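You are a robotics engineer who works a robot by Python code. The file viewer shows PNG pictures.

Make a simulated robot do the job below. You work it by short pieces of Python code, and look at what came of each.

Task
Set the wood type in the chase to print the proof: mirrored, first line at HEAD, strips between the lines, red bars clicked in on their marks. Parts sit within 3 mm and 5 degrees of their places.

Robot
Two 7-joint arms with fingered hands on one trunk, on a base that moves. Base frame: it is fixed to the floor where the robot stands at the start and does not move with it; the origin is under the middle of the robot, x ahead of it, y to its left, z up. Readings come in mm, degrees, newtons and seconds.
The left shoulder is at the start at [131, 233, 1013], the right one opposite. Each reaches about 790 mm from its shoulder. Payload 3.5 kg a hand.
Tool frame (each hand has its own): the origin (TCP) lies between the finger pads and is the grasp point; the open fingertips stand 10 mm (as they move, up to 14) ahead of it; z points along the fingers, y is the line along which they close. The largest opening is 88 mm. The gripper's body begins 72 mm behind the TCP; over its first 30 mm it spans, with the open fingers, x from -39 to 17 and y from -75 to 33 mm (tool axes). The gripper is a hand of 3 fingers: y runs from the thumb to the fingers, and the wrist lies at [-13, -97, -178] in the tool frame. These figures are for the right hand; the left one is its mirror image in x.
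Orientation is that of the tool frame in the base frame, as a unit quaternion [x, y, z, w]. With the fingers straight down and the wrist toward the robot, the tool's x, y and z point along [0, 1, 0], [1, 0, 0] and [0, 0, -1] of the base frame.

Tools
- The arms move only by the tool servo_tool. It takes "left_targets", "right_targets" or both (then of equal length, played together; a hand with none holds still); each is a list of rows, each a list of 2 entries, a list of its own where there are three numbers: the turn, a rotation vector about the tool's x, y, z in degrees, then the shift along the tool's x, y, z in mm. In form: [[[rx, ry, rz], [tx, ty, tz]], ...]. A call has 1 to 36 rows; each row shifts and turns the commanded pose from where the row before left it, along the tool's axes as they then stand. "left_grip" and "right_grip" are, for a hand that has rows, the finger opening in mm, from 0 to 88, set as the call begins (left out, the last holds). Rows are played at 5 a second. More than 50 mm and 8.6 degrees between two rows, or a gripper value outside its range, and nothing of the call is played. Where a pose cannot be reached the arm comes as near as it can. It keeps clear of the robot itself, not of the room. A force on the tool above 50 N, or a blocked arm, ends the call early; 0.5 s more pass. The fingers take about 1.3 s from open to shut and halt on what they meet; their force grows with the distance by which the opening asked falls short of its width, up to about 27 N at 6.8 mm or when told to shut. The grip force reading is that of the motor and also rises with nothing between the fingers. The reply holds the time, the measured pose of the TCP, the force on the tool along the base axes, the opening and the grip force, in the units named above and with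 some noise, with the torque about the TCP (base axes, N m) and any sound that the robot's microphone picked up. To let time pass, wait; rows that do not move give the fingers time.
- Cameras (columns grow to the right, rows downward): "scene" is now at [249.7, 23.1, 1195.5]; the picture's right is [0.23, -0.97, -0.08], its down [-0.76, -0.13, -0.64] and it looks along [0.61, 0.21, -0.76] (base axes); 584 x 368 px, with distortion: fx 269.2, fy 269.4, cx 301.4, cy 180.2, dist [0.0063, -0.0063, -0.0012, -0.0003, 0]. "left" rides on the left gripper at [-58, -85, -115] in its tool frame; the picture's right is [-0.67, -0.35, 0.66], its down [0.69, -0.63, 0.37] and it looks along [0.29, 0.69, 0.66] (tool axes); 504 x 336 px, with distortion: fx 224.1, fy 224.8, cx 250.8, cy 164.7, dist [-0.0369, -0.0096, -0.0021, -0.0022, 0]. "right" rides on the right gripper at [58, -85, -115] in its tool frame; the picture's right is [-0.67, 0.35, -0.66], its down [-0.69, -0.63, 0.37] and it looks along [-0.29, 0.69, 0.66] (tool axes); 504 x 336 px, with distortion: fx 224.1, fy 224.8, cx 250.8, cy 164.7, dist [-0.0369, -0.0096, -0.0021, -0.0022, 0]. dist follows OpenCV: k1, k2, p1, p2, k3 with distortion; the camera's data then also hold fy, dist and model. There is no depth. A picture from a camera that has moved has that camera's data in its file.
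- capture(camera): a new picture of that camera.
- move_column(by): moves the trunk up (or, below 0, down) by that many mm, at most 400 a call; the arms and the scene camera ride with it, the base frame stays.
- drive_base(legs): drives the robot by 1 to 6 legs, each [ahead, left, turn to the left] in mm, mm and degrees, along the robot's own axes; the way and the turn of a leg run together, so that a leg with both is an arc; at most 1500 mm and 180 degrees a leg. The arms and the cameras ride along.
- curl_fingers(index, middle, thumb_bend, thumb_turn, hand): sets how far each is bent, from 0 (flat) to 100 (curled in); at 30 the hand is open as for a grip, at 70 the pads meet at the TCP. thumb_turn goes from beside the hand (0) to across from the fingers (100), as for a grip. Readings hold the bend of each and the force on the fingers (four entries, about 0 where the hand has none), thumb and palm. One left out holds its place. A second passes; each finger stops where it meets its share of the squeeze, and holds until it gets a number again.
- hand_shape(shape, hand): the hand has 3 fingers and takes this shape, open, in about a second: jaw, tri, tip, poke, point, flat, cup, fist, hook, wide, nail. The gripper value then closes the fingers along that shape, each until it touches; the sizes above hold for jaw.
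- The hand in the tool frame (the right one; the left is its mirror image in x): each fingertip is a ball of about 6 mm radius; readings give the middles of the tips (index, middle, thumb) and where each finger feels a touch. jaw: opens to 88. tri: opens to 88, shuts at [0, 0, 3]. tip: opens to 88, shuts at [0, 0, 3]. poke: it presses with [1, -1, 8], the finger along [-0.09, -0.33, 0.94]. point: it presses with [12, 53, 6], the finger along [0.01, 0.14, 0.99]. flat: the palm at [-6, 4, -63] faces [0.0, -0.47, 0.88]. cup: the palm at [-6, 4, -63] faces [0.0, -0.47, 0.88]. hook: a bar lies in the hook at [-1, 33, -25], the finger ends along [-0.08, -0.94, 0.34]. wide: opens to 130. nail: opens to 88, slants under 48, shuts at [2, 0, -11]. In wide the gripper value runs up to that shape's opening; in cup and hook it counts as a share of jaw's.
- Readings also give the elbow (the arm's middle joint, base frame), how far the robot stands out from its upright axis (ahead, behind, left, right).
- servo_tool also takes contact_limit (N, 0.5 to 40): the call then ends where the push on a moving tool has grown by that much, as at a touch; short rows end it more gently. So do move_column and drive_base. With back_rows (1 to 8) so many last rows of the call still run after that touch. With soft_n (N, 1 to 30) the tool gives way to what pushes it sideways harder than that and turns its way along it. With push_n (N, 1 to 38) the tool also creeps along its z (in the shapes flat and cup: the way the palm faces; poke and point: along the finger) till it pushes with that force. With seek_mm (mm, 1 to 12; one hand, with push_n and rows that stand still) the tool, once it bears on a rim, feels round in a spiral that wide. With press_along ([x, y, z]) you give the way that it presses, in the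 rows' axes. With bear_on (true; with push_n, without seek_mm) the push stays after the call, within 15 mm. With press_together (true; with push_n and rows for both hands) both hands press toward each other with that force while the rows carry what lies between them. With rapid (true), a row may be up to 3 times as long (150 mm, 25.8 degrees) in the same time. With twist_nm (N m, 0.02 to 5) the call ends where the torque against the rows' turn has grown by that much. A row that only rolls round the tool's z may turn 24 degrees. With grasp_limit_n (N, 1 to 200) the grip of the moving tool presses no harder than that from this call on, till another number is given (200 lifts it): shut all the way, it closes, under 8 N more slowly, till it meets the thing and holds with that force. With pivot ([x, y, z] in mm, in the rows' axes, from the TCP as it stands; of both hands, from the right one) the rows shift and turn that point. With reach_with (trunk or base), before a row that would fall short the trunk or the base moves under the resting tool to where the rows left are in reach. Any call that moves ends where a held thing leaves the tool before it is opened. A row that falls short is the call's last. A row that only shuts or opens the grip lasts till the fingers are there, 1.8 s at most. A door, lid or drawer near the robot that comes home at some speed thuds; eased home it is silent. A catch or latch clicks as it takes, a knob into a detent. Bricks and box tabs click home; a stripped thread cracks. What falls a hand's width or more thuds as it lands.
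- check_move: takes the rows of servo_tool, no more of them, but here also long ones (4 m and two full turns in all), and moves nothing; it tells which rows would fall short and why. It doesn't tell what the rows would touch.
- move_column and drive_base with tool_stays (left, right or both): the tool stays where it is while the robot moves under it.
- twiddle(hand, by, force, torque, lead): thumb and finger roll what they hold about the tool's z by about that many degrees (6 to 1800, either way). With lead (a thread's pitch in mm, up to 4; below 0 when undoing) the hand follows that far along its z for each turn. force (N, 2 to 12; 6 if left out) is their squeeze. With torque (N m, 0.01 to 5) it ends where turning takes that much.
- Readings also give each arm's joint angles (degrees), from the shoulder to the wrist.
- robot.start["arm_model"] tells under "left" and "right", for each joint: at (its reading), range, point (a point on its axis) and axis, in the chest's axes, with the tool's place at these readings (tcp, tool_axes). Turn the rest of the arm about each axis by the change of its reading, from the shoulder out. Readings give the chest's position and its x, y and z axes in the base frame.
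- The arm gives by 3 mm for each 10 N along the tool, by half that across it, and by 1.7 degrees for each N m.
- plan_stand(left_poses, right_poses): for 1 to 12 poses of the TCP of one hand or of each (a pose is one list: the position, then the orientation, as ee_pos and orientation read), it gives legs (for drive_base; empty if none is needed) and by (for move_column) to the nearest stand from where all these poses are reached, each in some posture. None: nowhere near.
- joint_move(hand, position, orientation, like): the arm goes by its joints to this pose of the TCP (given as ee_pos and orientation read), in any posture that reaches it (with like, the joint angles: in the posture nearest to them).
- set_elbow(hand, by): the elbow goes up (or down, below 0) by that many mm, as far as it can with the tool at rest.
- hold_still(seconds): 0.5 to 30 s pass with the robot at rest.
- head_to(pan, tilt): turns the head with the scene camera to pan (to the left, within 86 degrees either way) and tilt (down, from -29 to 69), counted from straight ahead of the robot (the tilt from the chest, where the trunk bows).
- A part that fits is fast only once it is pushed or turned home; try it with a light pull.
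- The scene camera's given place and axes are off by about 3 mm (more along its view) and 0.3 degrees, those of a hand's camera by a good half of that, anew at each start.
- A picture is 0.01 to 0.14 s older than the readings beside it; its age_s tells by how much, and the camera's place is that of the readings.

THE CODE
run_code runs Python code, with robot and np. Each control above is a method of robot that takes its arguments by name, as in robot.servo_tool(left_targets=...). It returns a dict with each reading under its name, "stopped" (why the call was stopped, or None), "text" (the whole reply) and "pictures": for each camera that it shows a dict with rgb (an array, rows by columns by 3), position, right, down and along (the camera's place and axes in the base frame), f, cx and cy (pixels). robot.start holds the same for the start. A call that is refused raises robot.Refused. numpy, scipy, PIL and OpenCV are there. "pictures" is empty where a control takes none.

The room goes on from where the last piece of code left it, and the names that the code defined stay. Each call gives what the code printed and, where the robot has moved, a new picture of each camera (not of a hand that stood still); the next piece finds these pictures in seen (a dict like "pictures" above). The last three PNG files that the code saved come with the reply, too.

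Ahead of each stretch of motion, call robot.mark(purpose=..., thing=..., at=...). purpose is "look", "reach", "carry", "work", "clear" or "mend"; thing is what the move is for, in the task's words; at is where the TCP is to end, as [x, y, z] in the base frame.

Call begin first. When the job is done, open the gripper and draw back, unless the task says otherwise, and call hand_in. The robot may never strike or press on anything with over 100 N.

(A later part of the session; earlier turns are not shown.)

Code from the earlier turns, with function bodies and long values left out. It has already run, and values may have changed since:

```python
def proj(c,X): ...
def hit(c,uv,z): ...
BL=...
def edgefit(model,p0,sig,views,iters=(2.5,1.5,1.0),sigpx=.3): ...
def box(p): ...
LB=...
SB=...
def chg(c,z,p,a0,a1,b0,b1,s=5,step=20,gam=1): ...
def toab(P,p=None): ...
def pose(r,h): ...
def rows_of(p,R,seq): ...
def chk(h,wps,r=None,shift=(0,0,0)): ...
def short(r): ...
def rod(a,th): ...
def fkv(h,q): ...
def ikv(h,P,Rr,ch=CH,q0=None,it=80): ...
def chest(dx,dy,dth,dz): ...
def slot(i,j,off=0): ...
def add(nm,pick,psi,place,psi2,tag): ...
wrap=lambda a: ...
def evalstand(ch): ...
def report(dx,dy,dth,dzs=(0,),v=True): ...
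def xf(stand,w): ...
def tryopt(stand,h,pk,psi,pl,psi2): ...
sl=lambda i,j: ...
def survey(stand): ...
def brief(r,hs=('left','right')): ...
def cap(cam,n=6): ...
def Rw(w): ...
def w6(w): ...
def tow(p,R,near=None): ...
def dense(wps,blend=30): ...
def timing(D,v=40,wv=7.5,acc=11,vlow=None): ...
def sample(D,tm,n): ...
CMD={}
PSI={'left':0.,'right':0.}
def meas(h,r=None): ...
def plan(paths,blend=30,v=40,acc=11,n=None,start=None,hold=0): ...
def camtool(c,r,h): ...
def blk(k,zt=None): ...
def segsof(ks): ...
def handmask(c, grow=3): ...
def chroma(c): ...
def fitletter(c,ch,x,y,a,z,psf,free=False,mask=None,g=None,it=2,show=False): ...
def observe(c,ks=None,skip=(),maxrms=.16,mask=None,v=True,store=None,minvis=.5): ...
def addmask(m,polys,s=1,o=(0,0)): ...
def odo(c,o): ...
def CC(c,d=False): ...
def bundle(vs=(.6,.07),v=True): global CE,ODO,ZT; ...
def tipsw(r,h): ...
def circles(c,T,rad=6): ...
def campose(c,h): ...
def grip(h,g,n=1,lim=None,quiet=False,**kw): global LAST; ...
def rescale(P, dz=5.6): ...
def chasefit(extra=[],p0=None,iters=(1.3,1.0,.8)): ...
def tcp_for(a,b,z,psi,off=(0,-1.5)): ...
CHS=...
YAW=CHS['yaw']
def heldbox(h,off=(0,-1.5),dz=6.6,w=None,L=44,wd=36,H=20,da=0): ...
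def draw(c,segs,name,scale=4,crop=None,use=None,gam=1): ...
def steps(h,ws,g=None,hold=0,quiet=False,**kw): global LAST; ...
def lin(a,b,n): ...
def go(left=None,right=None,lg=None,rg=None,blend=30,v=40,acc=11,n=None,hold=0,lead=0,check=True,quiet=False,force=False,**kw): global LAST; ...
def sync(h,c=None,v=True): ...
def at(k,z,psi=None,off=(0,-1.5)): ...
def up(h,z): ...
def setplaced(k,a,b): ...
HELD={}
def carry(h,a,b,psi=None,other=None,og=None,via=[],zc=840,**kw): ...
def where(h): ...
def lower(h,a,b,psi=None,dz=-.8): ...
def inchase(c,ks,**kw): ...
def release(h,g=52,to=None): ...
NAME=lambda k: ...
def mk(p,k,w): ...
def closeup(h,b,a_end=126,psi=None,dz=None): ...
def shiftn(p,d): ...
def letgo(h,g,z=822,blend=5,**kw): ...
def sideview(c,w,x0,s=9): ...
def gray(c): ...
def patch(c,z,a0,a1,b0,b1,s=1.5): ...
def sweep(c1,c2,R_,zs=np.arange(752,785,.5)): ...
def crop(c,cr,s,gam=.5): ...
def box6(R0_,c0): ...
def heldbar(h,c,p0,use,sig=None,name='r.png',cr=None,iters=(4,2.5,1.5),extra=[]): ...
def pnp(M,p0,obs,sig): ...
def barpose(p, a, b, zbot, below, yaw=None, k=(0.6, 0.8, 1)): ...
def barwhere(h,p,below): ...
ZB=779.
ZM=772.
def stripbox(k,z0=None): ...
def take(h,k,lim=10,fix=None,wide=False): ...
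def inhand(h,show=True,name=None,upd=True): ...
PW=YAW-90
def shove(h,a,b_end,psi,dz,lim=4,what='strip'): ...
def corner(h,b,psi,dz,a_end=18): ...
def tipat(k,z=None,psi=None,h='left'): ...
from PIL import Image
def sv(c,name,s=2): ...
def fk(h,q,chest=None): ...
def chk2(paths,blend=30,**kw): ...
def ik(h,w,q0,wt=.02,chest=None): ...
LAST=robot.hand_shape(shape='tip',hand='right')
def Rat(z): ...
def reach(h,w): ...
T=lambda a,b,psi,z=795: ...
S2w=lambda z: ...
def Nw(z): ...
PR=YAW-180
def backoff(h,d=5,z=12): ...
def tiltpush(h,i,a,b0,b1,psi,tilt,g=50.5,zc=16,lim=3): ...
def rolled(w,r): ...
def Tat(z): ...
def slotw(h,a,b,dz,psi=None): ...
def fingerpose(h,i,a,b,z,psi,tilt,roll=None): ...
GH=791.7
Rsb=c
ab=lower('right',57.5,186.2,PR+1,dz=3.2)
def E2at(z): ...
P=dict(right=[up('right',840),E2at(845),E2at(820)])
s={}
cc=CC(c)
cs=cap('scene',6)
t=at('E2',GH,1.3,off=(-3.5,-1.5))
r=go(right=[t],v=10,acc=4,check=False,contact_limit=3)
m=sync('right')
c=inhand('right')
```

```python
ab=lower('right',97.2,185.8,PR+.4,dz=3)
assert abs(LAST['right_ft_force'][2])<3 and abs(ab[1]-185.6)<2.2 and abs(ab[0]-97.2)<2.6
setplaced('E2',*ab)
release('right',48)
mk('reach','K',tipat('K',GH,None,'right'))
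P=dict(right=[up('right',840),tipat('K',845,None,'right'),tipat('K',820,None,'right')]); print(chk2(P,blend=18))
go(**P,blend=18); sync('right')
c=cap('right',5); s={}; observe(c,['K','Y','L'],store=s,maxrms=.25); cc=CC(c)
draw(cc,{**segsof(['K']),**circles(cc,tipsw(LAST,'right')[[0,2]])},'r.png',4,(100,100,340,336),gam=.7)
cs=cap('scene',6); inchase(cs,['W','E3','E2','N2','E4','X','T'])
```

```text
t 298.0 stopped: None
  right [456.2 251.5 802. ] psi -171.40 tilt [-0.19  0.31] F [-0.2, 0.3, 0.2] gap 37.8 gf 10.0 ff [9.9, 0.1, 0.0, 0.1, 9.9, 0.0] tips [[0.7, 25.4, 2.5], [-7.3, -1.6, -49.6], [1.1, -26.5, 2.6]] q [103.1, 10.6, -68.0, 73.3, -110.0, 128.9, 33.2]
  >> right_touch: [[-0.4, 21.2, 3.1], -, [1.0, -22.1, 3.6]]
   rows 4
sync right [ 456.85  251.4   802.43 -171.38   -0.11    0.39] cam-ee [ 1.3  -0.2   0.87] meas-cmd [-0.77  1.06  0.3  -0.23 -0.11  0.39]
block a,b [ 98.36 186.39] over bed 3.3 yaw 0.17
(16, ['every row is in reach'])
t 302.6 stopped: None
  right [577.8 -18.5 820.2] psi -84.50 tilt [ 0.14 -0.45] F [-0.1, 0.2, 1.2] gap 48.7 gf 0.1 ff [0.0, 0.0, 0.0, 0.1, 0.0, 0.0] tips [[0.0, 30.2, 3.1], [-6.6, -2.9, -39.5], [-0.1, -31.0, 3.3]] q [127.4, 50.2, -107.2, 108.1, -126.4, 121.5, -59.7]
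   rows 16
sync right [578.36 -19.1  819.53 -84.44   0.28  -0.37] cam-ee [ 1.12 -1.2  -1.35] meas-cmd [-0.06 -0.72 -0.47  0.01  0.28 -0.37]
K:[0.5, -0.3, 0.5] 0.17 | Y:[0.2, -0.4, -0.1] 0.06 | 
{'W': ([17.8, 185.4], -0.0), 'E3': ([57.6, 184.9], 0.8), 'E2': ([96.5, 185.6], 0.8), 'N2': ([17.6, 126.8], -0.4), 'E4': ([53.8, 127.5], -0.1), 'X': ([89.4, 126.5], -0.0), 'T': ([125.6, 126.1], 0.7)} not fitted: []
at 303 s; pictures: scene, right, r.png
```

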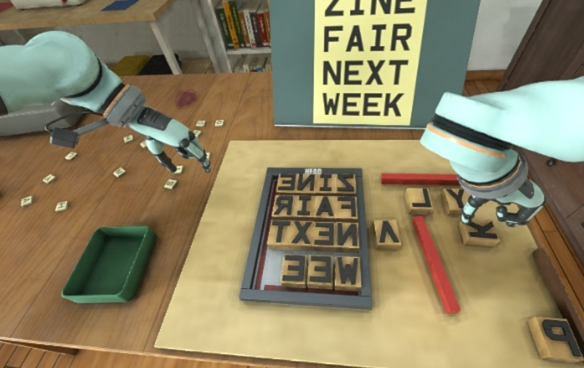

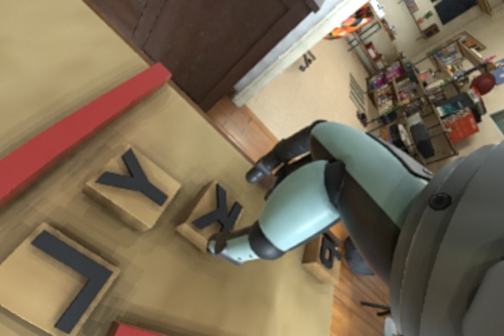

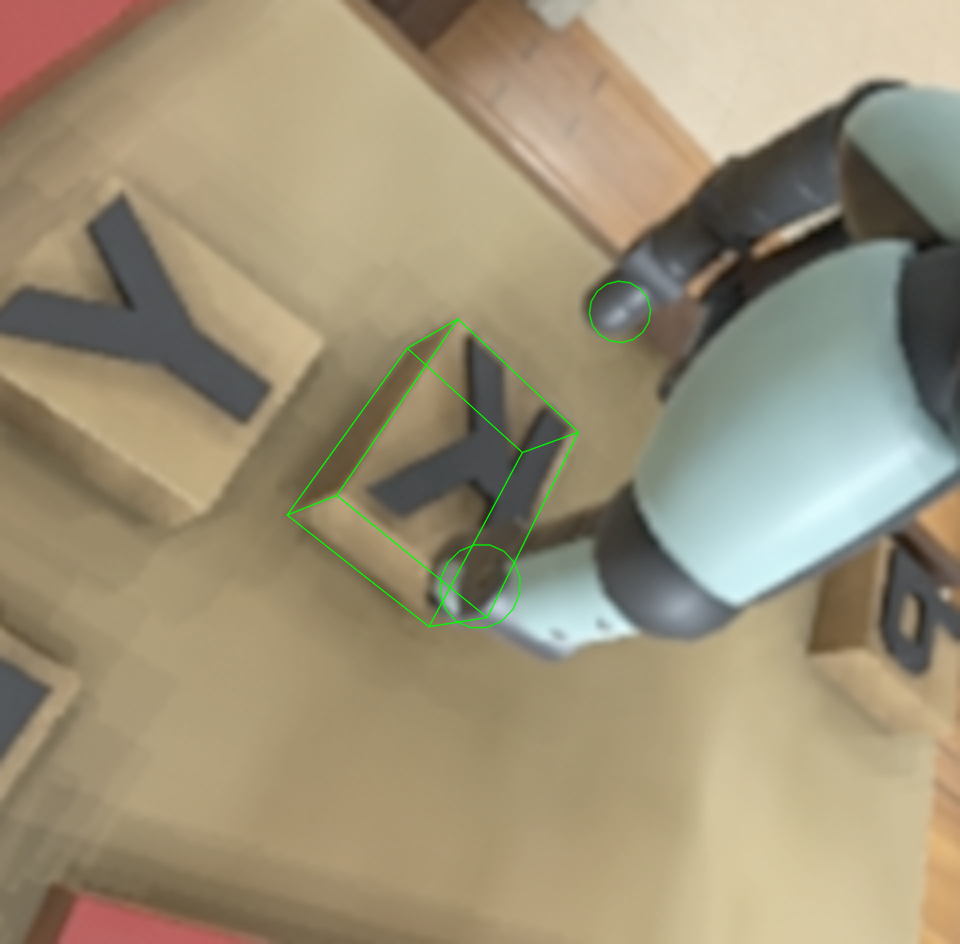

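```python
Rlb2=c; BL['K'][0]+=.2
go(right=[tipat('K',GH,None,'right')],rg=55,v=12,acc=5,check=False); m=sync('right')
assert m[2]<793.3
take('right','K')
carry('right',136,185.5,zc=845)
c=inhand('right'); where('right')
```

```text
t 303.7 stopped: None
  right [578.2 -18.2 790.8] psi -84.50 tilt [0.34 0.02] F [0.0, -0.5, 0.3] gap 53.7 gf 0.1 ff [0.0, 0.0, 0.1, 0.0, 0.0, 0.0] tips [[-0.2, 33.2, 3.1], [-6.6, -2.9, -39.5], [-0.4, -33.7, 3.2]] q [123.8, 48.7, -107.4, 107.9, -128.2, 119.2, -56.0]
   rows 4
sync right [578.69 -17.9  790.57 -84.49   0.27   0.05] cam-ee [ 0.98  0.6  -0.45] meas-cmd [ 0.07  0.48 -1.13 -0.05  0.27  0.05]
t 305.2 stopped: None
  right [578.4 -18.6 790.7] psi -84.38 tilt [-0.35  0.1 ] F [0.5, 0.1, 0.7] gap 36.7 gf 9.5 ff [9.5, 0.0, 0.1, 0.1, 9.2, 0.0] tips [[-0.5, 23.7, 3.8], [-7.0, -2.9, -44.3], [0.1, -27.4, 3.2]] q [124.0, 48.4, -107.7, 107.8, -128.3, 119.5, -56.0]
  >> left_mean force: [0.0, -0.13, 0.2]
  >> right_mean force: [-0.03, -0.09, 0.04]
  >> right_touch: [[0.5, 21.2, 4.0], -, [-0.2, -22.9, 3.0]]
held {'k': 'K', 'off': (0.28378009351080097, -1.8499999999999996), 'hz': 18.572883111809233, 'wide': False} was at y -0.5
t 309.0 stopped: None
  right [451.9 291.7 822.2] psi 8.51 tilt [-0.04 -0.57] F [0.7, -0.3, -0.9] gap 37.4 gf 9.7 ff [9.9, 0.1, 0.1, 0.1, 9.8, 0.1] tips [[0.0, 24.2, 3.0], [-6.7, -2.3, -48.7], [0.1, -27.4, 3.2]] q [136.9, 14.2, -93.2, 111.1, -136.6, 94.9, -86.4]
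  >> right_touch: [[-0.3, 20.5, 2.6], -, [-0.8, -23.0, 3.5]]
   rows 17
sync right [452.51 291.53 822.53   8.47  -0.09  -0.52] cam-ee [ 1.23 -0.35  0.67] meas-cmd [-1.08 -1.1  -2.04  0.02 -0.09 -0.52]
in hand: off [-0.04 -0.82] was [ 0.28 -1.85] yaw 0.08 ['0:pB n8 -0.11/0.09', '0:pT n8 +0.09/0.14', '0:sB n3 -0.28/0.05', '0:sT n3 +0.22/0.43']
block a,b [134.91 186.21] over bed 24.96 yaw 0.02
at 309 s; pictures: scene, right, r.png
```

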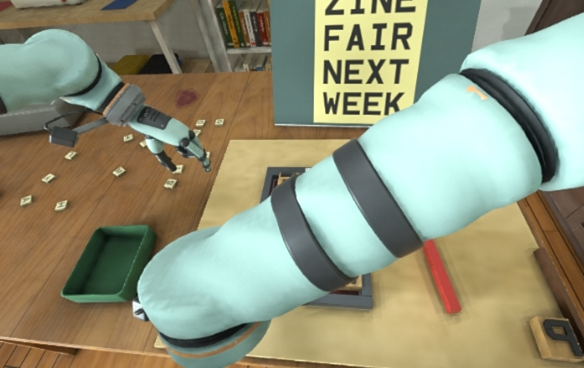

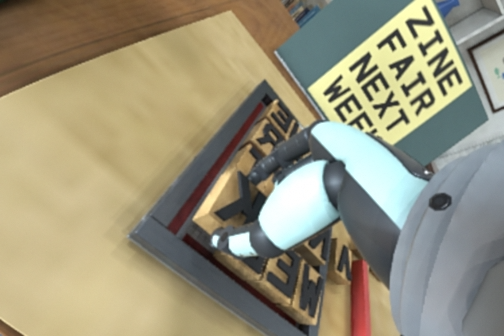

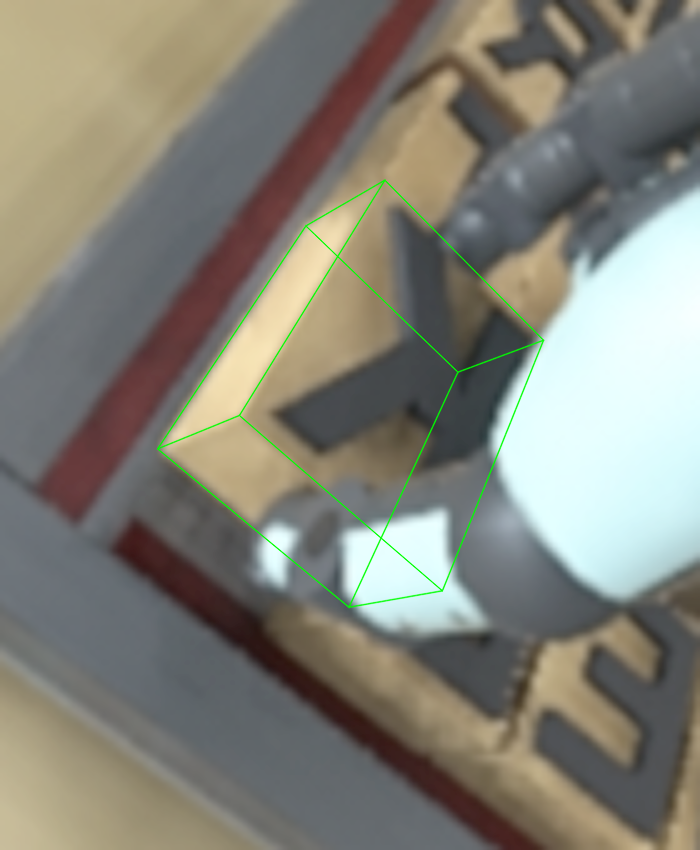

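```python
ab=lower('right',136.3,185.2,dz=5.5)
assert abs(LAST['right_ft_force'][2])<3 and abs(ab[1]-185.2)<2.2
ab=closeup('right',185,a_end=126,dz=5.5)
c=cap('right',4); sv(c,'r.png',3); print(LAST['right_touch'])
cl=cap('left',6); inchase(cl,['W','E3','E2','N2','E4','X','T'])
```

```text
t 310.1 stopped: None
  right [454.2 295.  804.6] psi 8.51 tilt [ 0.09 -0.07] F [0.4, -0.4, -1.0] gap 37.4 gf 10.3 ff [9.9, 0.0, 0.0, 0.0, 9.9, 0.0] tips [[0.0, 24.2, 3.0], [-6.7, -2.3, -48.7], [0.1, -27.4, 3.2]] q [134.9, 12.6, -95.0, 110.2, -138.8, 93.6, -84.4]
  >> right_touch: [[-0.3, 22.1, 4.0], -, [-0.2, -22.4, 3.8]]
   rows 4
sync right [454.47 294.34 803.76   8.5    0.02   0.05] cam-ee [ 0.55 -1.32 -1.68] meas-cmd [1.16 1.29 0.69 0.05 0.02 0.05]
block a,b [137.41 183.86] over bed 6.19 yaw 0.05
block a,b [137.41 183.86] over bed 6.19 yaw 0.05
t 312.8 stopped: stopped in row 11 (right hand): the force on the tool changed by as much as was asked; the commanded pose now lies on the row's line, as far along as the tool got
  right [454.1 282.4 801.7] psi 8.51 tilt [ 0.09 -0.07] F [-0.2, 2.3, 0.6] gap 37.7 gf 10.9 ff [9.7, 0.0, 0.0, 0.0, 9.9, 0.1] tips [[0.0, 24.2, 3.0], [-6.7, -2.3, -48.7], [1.3, -27.8, 3.1]] q [132.1, 14.3, -95.3, 112.5, -141.8, 94.7, -84.4]
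  >> right_touch: [[0.6, 20.3, 3.2], -, [0.6, -23.4, 2.8]]
sync right [454.92 282.2  801.99   8.57  -0.01  -0.17] cam-ee [ 1.64 -0.41  0.58] meas-cmd [-0.62  2.77 -1.08  0.12 -0.01 -0.17]
block a,b [125.33 185.21] over bed 4.42 yaw 0.12
[[0.6, 20.3, 3.2], None, [0.6, -23.4, 2.8]]
{'E4': ([54.8, 127.9], -0.7), 'X': ([90.7, 127.0], -0.8), 'T': ([126.1, 127.4], 0.5)} not fitted: ['W', 'E3', 'E2', 'N2']
at 313 s; pictures: scene, right, r.png
```

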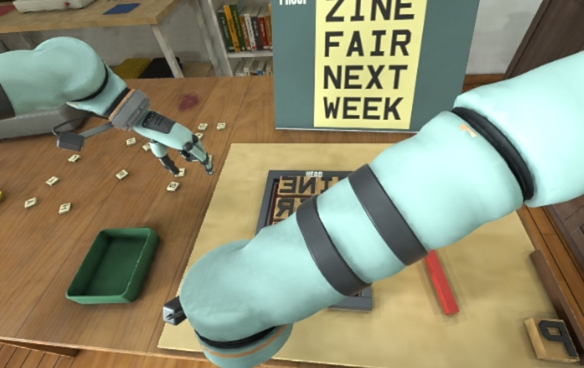

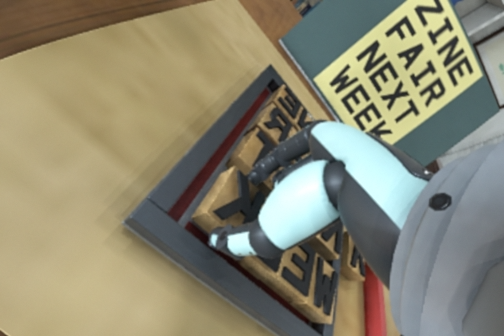

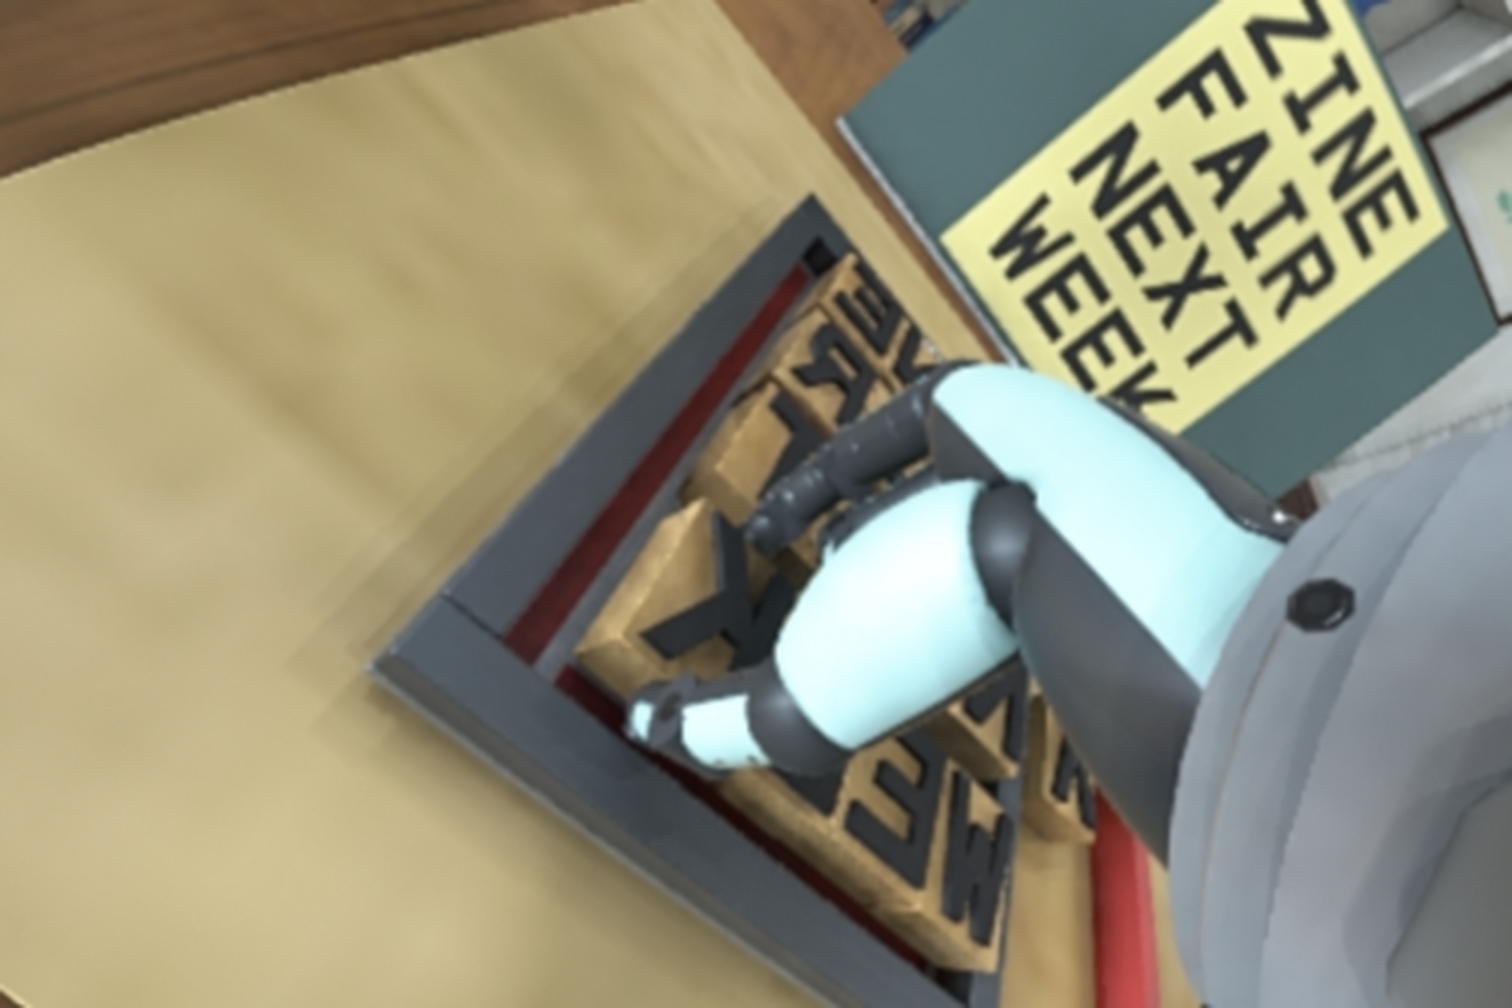

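```python
setplaced('K',126,185.2); setplaced('E2',90,185.5); setplaced('E3',54,185)
release('right',48)
S3w=lambda z:(BL['S3'][0],BL['S3'][1],z,PW)
mk('reach','S3',S3w(790))
go(right=[up('right',822)],v=14,acc=7,check=False,quiet=True) if False else None
P=dict(right=[up('right',842),(505,60,846,-50),S3w(846),S3w(818)]); print(chk2(P,blend=18))
go(**P,blend=18); sync('right')
c=cap('right',6); cc=CC(c)
draw(cc,{**box(stripbox('S3')),**circles(cc,tipsw(LAST,'right')[[0,2]])},'r.png',4,(100,100,340,336),gam=.7)
cs=cap('scene',8); inchase(cs,['W','E3','E2','K','N2','E4','X','T'])
Image.fromarray(chg(CC(cs),ZB+20.5,CHS,-20,180,-20,240,4)).save('s.png')
```

```text
(17, ['every row is in reach'])
t 318.2 stopped: None
  right [ 490.4 -110.4  816.3] psi -81.62 tilt [0.45 0.15] F [-0.1, -0.7, -0.3] gap 48.8 gf 0.1 ff [0.0, 0.0, 0.0, 0.0, 0.0, 0.1] tips [[0.5, 30.1, 4.5], [-6.6, -3.2, -40.2], [1.2, -30.8, 3.3]] q [127.5, 71.5, -111.5, 135.6, -134.6, 120.2, -53.9]
   rows 17
sync right [ 490.71 -110.19  816.73  -81.57    0.58    0.1 ] cam-ee [0.61 0.42 0.85] meas-cmd [-0.69 -3.11 -1.27 -0.02  0.58  0.1 ]
{'W': ([17.6, 185.4], 0.3), 'E3': ([53.8, 184.7], 0.4), 'E2': ([89.7, 185.5], -0.1), 'K': ([125.6, 184.4], -0.2), 'N2': ([17.8, 126.6], 0.0), 'E4': ([53.9, 127.4], 0.7), 'X': ([89.5, 126.8], -0.3), 'T': ([125.6, 126.8], -0.2)} not fitted: []
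at 318 s; pictures: scene, right, r.png, s.png
```

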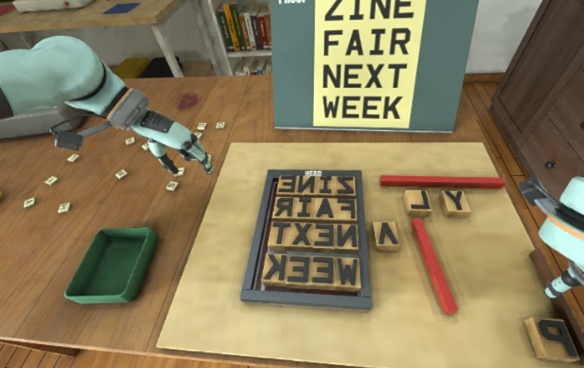

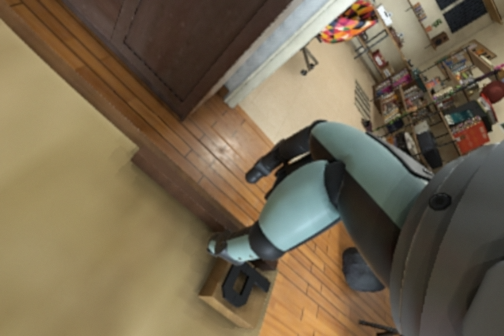

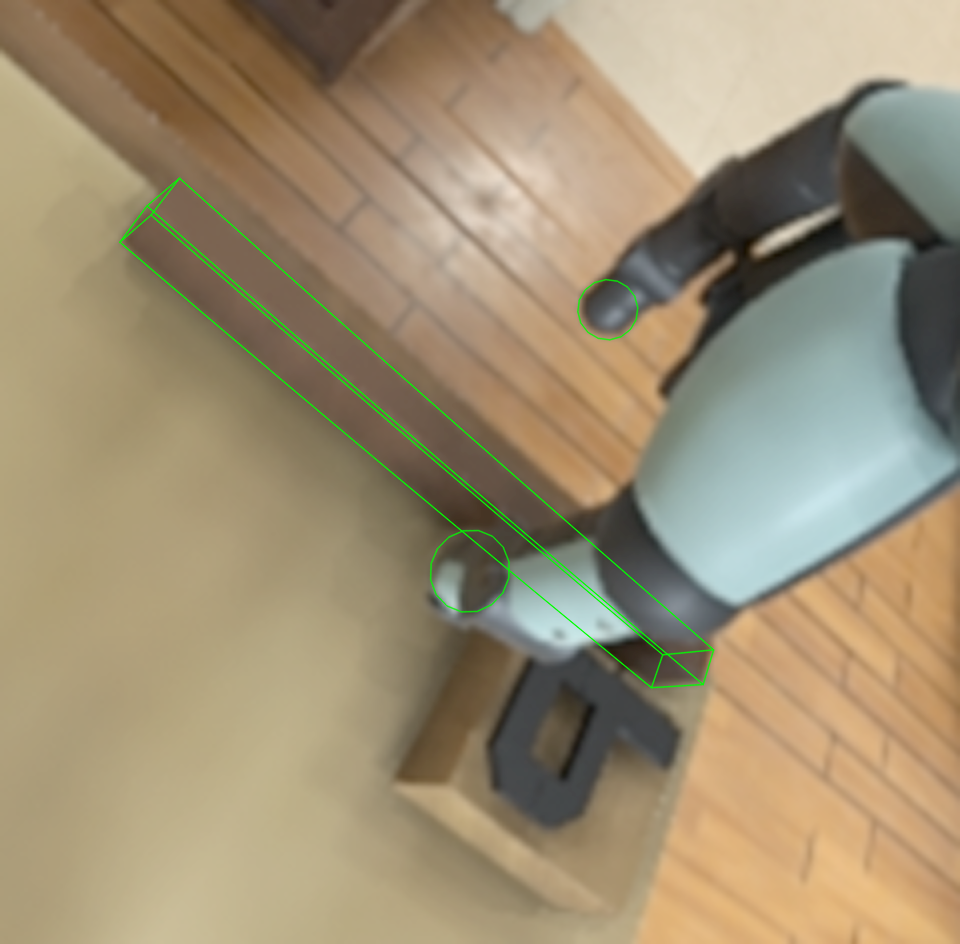

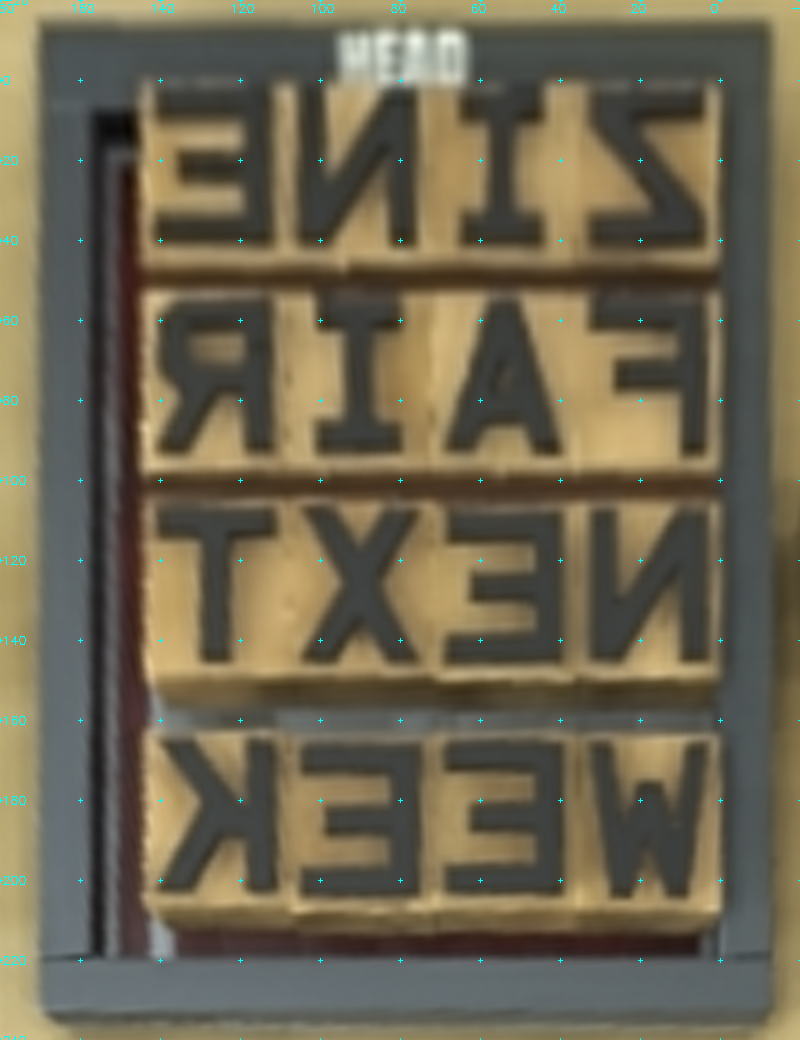

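```python
p0=stripbox('S3'); print({k:np.round(proj(cc,np.array(v)),0).tolist() for k,v in box(p0).items() if k[0] in 'pmes'})
USE=[('pB',.55,.97),('mT',.4,.97),'eT','v11',('pT',.55,.97)]
p,rep=edgefit(box,p0,dict(x=2,y=2,yaw=1,L=.1,w=.05,zt=.1,zb=.5),[(cc,USE[:4]),(CC(cs),[('pB',.5,.97),('mT',.55,.97),'eT'])],iters=(2.5,1.5,1.2),sigpx=.6)
print({k:round(float(v),2) for k,v in p.items()},rep,BL['S3'])
draw(cc,box(p),'r.png',6,(110,125,300,290),gam=.6)
```

```text
{'pT': [[275.0, 271.0], [136.0, 151.0]], 'mT': [[278.0, 262.0], [144.0, 144.0]], 'eT': [[144.0, 144.0], [136.0, 151.0]], 'sT': [[278.0, 262.0], [275.0, 271.0]], 'pB': [[262.0, 271.0], [129.0, 160.0]], 'mB': [[265.0, 263.0], [137.0, 153.0]], 'eB': [[137.0, 153.0], [129.0, 160.0]], 'sB': [[265.0, 263.0], [262.0, 271.0]]}
{'x': 491.29, 'y': -106.74, 'yaw': 8.24, 'L': 144.0, 'w': 8.0, 'zt': 789.98, 'zb': 774.05} ['0:pB n15 -0.14/0.33', '0:mT n14 -0.00/0.34', '0:eT n1 +0.00/0.00', '0:v11 n2 +0.08/0.10', '1:pB n8 +0.33/0.36', '1:mT n7 +0.27/0.36', '1:eT n2 +0.25/0.25'] [np.float64(491.39166156341366), np.float64(-107.07866880289261), np.float64(-81.54981133429045)]
at 318 s; pictures: r.png
```

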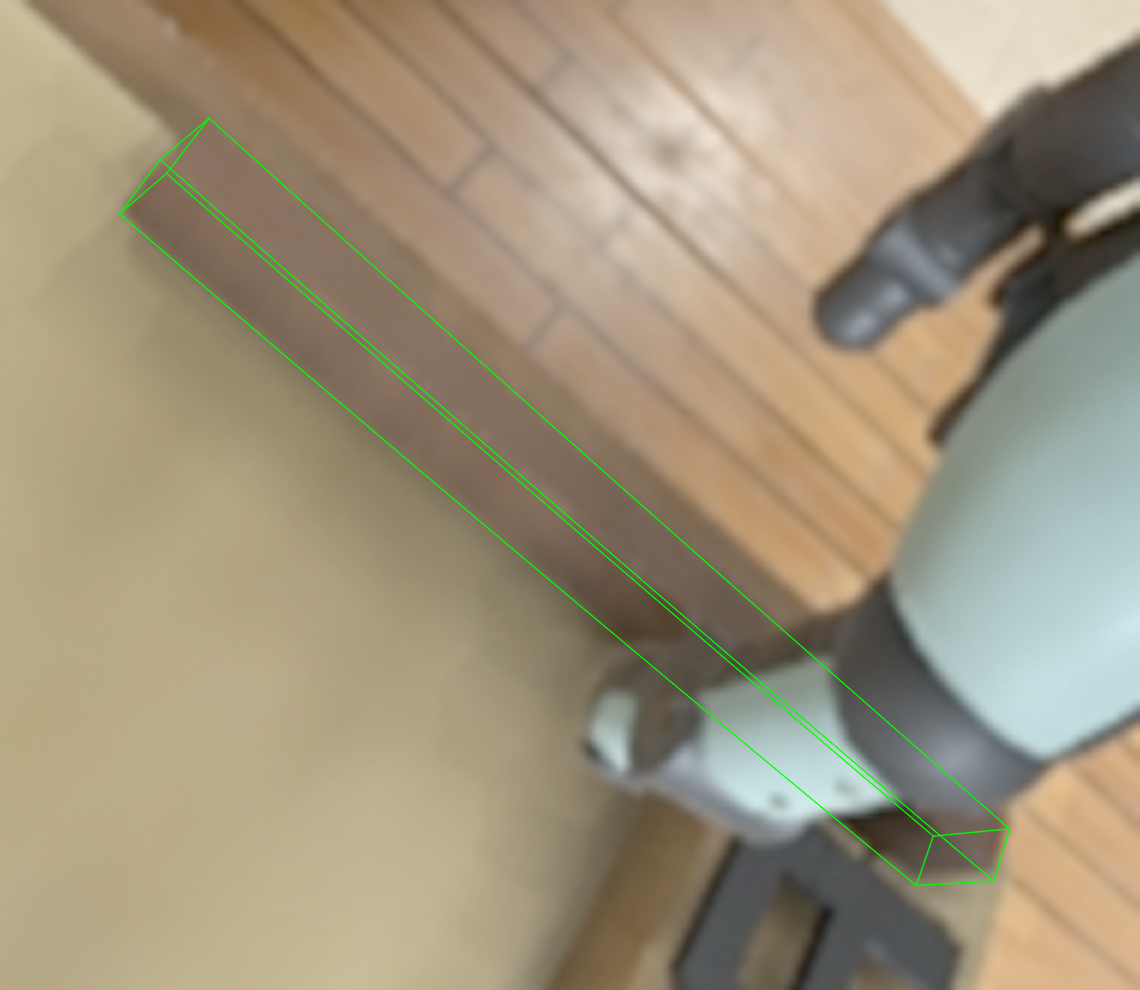

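```python
BL['S3']=[p['x'],p['y'],p['yaw']-90]
t=at('S3',789.3,PW,off=(0,-.4))
go(right=[(t[0],t[1],806,t[3]),t],rg=27,blend=4,v=10,acc=4,check=False); m=sync('right'); print('err',(np.array(t[:3])-m[:3]).round(2))
c=cap('right',6); cc=CC(c)
p,rep=edgefit(box,stripbox('S3'),dict(x=2,y=2,yaw=1,L=.1,w=.05,zt=.1,zb=.5),[(cc,[('pB',.58,.97),('mT',.62,.97),'eT','v11','sB'])],iters=(3,1.5,1.2),sigpx=.6)
w=tow(*campose(c,'right'),near=PSI['right']); print({k:round(float(v),2) for k,v in p.items()},rep,'strip in tool',(np.array([p['x']-w[0],p['y']-w[1],0])@Rw(w)).round(2),w.round(1))
draw(cc,{**box(p),**circles(cc,tipsw(LAST,'right')[[0,2]])},'r.png',5,(110,100,330,300),gam=.6)
```

```text
t 319.7 stopped: None
  right [ 489.7 -105.9  788.8] psi -81.51 tilt [-0.12  0.11] F [-0.3, 0.9, -0.1] gap 25.3 gf 0.1 ff [0.1, 0.0, 0.0, 0.0, 0.0, 0.0] tips [[1.3, 15.9, 2.4], [-6.6, -3.2, -40.2], [0.4, -18.5, 2.8]] q [123.0, 68.1, -112.2, 134.5, -137.1, 118.5, -49.7]
   rows 5
sync right [ 489.71 -105.47  788.93  -81.64   -0.02   -0.02] cam-ee [0.03 0.85 0.25] meas-cmd [-1.64  1.66 -0.37 -0.09 -0.02 -0.02]
err [ 1.64 -1.66  0.37]
{'x': 489.97, 'y': -106.55, 'yaw': 8.3, 'L': 144.0, 'w': 8.01, 'zt': 790.02, 'zb': 773.23} ['0:pB n16 +0.07/0.16', '0:mT n14 -0.03/0.58', '0:eT n2 +0.53/0.54', '0:v11 n2 +0.25/0.15', '0:sB n1 -0.07/0.00'] strip in tool [0.02 1.52 0.  ] [ 489.7 -105.   789.1  -81.6   -0.    -0. ]
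at 320 s; pictures: scene, right, r.png
```

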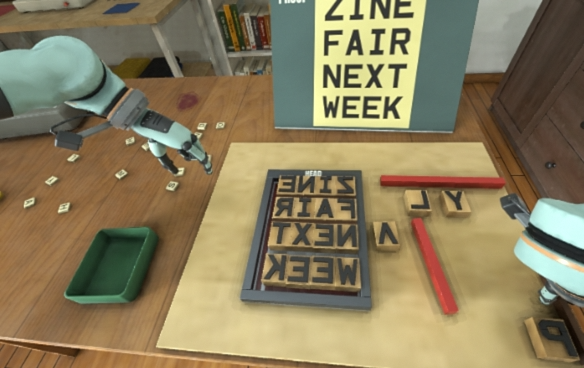

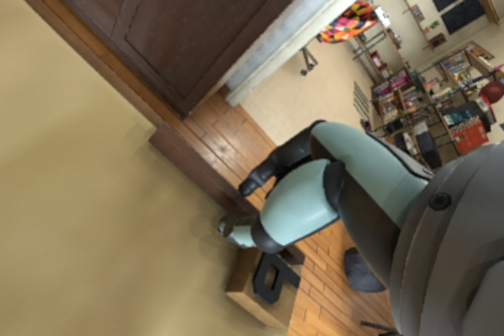

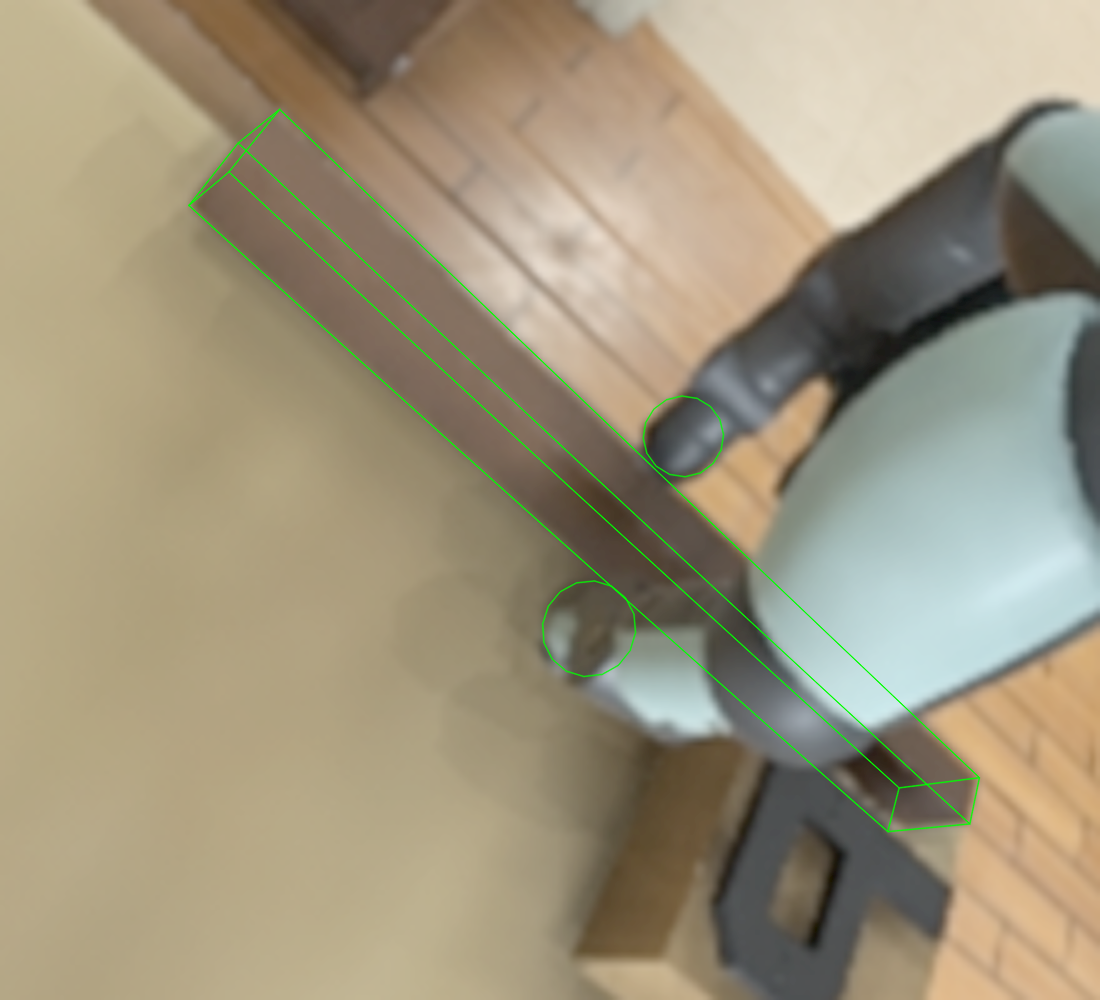

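```python
w=CMD['right']; R=Rw(w); t=w[:3]+R[:,1]*1.9
steps('right',[(t[0],t[1],789.0,PW)],quiet=True); sync('right')
r=grip('right',0,lim=10); m=sync('right')
HELD['right']=dict(k='S3',off=(0,0),hz=m[2]-ZM)
c=cap('right',6)
UR=[('L-+',.58,.97),('L+-',.62,.97),'W+-','H+-',('L-+',.02,.1)]
ph=heldbar('right',c,dict(x=0,y=0,z=7,rx=0,ry=0,rz=0,L=144,w=8,h=16),UR,name='r.png')
```

```text
sync right [ 491.38 -108.63  789.99  -81.69   -0.01    0.03] cam-ee [-0.05  1.93 -0.02] meas-cmd [ 1.39 -1.28  0.99 -0.14 -0.01  0.03]
t 322.3 stopped: None
  right [ 491.3 -109.3  789.7] psi -81.62 tilt [-0.11 -0.01] F [-1.6, 0.1, -0.5] gap 6.1 gf 10.0 ff [8.7, 0.0, 0.0, 0.1, 8.8, 0.0] tips [[1.0, 7.3, 3.1], [-7.1, -2.5, -43.8], [0.2, -9.0, 2.0]] q [123.1, 68.6, -112.5, 134.5, -137.3, 118.3, -50.0]
  >> left_mean force: [-0.03, -0.15, 0.09]
  >> right_mean force: [-0.07, 0.22, 0.06]
  >> right_touch: [[1.2, 3.4, 3.5], -, [-0.4, -5.1, 2.1]]
sync right [ 491.3  -108.35  789.65  -81.68   -0.02    0.04] cam-ee [-0.    1.9  -0.11] meas-cmd [-0.08  0.28 -0.35  0.01 -0.01  0.01]
{'x': 0.66, 'y': -0.4, 'z': 8.76, 'rx': 12.72, 'ry': 5.96, 'rz': -6.1, 'L': 144.0, 'w': 8.01, 'h': 16.01} ['0:L-+ n14 +0.03/0.56', '0:L+- n14 -0.07/0.26', '0:W+- n1 +0.82/0.00', '0:H+- n3 +0.34/0.85', '0:L-+ n2 +0.38/0.30']
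at 322 s; pictures: scene, right, r.png
```

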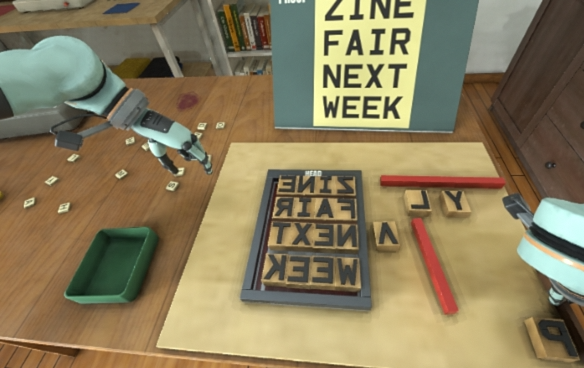

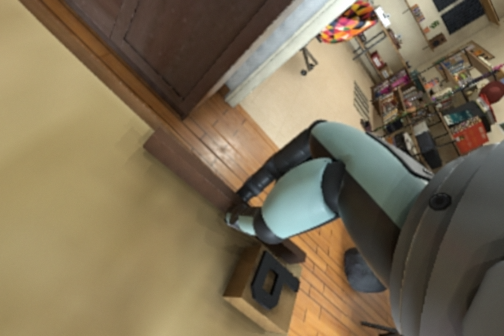

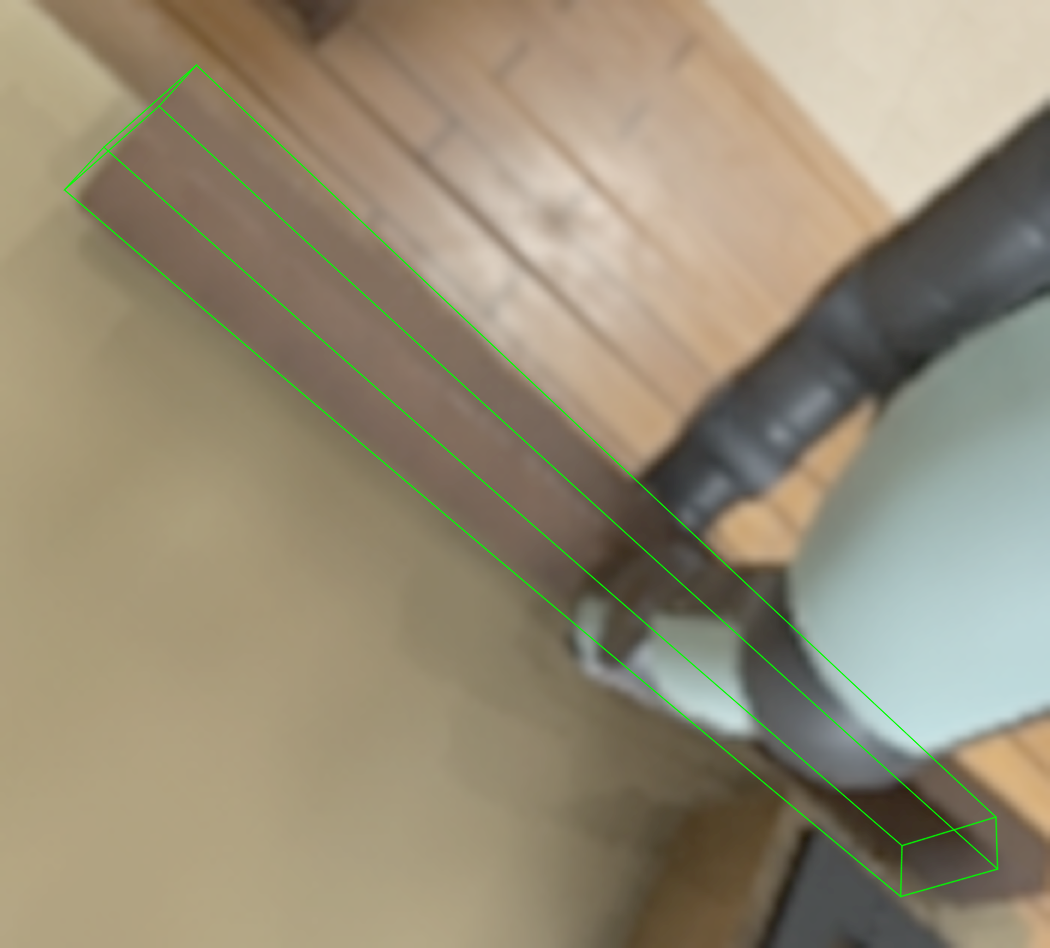

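```python
t=slotw('right',75,156,31,YAW+3); mk('carry','S3',slotw('right',72.5,156,13,YAW+3))
P=dict(right=[up('right',846),(505,40,848,-45),(t[0],t[1],846,t[3]),t]); print(chk2(P,blend=22,acc=8))
go(**P,blend=22,acc=8); sync('right')
c=cap('right',8); cl=cap('left',8); cs=cap('scene',8)
draw(CC(c),{},'r.png',5,(110,100,330,300),gam=.6); draw(CC(cl),{},'l.png',6,(200,0,400,140),gam=.6); draw(CC(cs),{},'s.png',6,(230,190,400,330),gam=.6)
```

```text
(18, ['every row is in reach'])
t 326.4 stopped: None
  right [489.7 237.3 824.3] psi 11.61 tilt [ 0.36 -0.29] F [0.6, 0.1, 0.0] gap 5.4 gf 10.3 ff [8.7, 0.0, 0.0, 0.0, 8.8, 0.1] tips [[1.2, 5.7, 2.2], [-6.8, -2.0, -48.8], [0.2, -9.0, 2.0]] q [131.2, 26.4, -96.2, 118.3, -140.9, 89.2, -90.4]
  >> right_touch: [[0.8, 3.2, 2.6], -, [-0.6, -5.2, 1.7]]
   rows 18
sync right [489.15 237.22 824.66  11.55   0.39  -0.31] cam-ee [-1.1  -0.17  0.73] meas-cmd [-0.72  0.59 -2.98  0.1   0.39 -0.31]
at 326 s; pictures: scene, right, r.png, l.png, s.png
```

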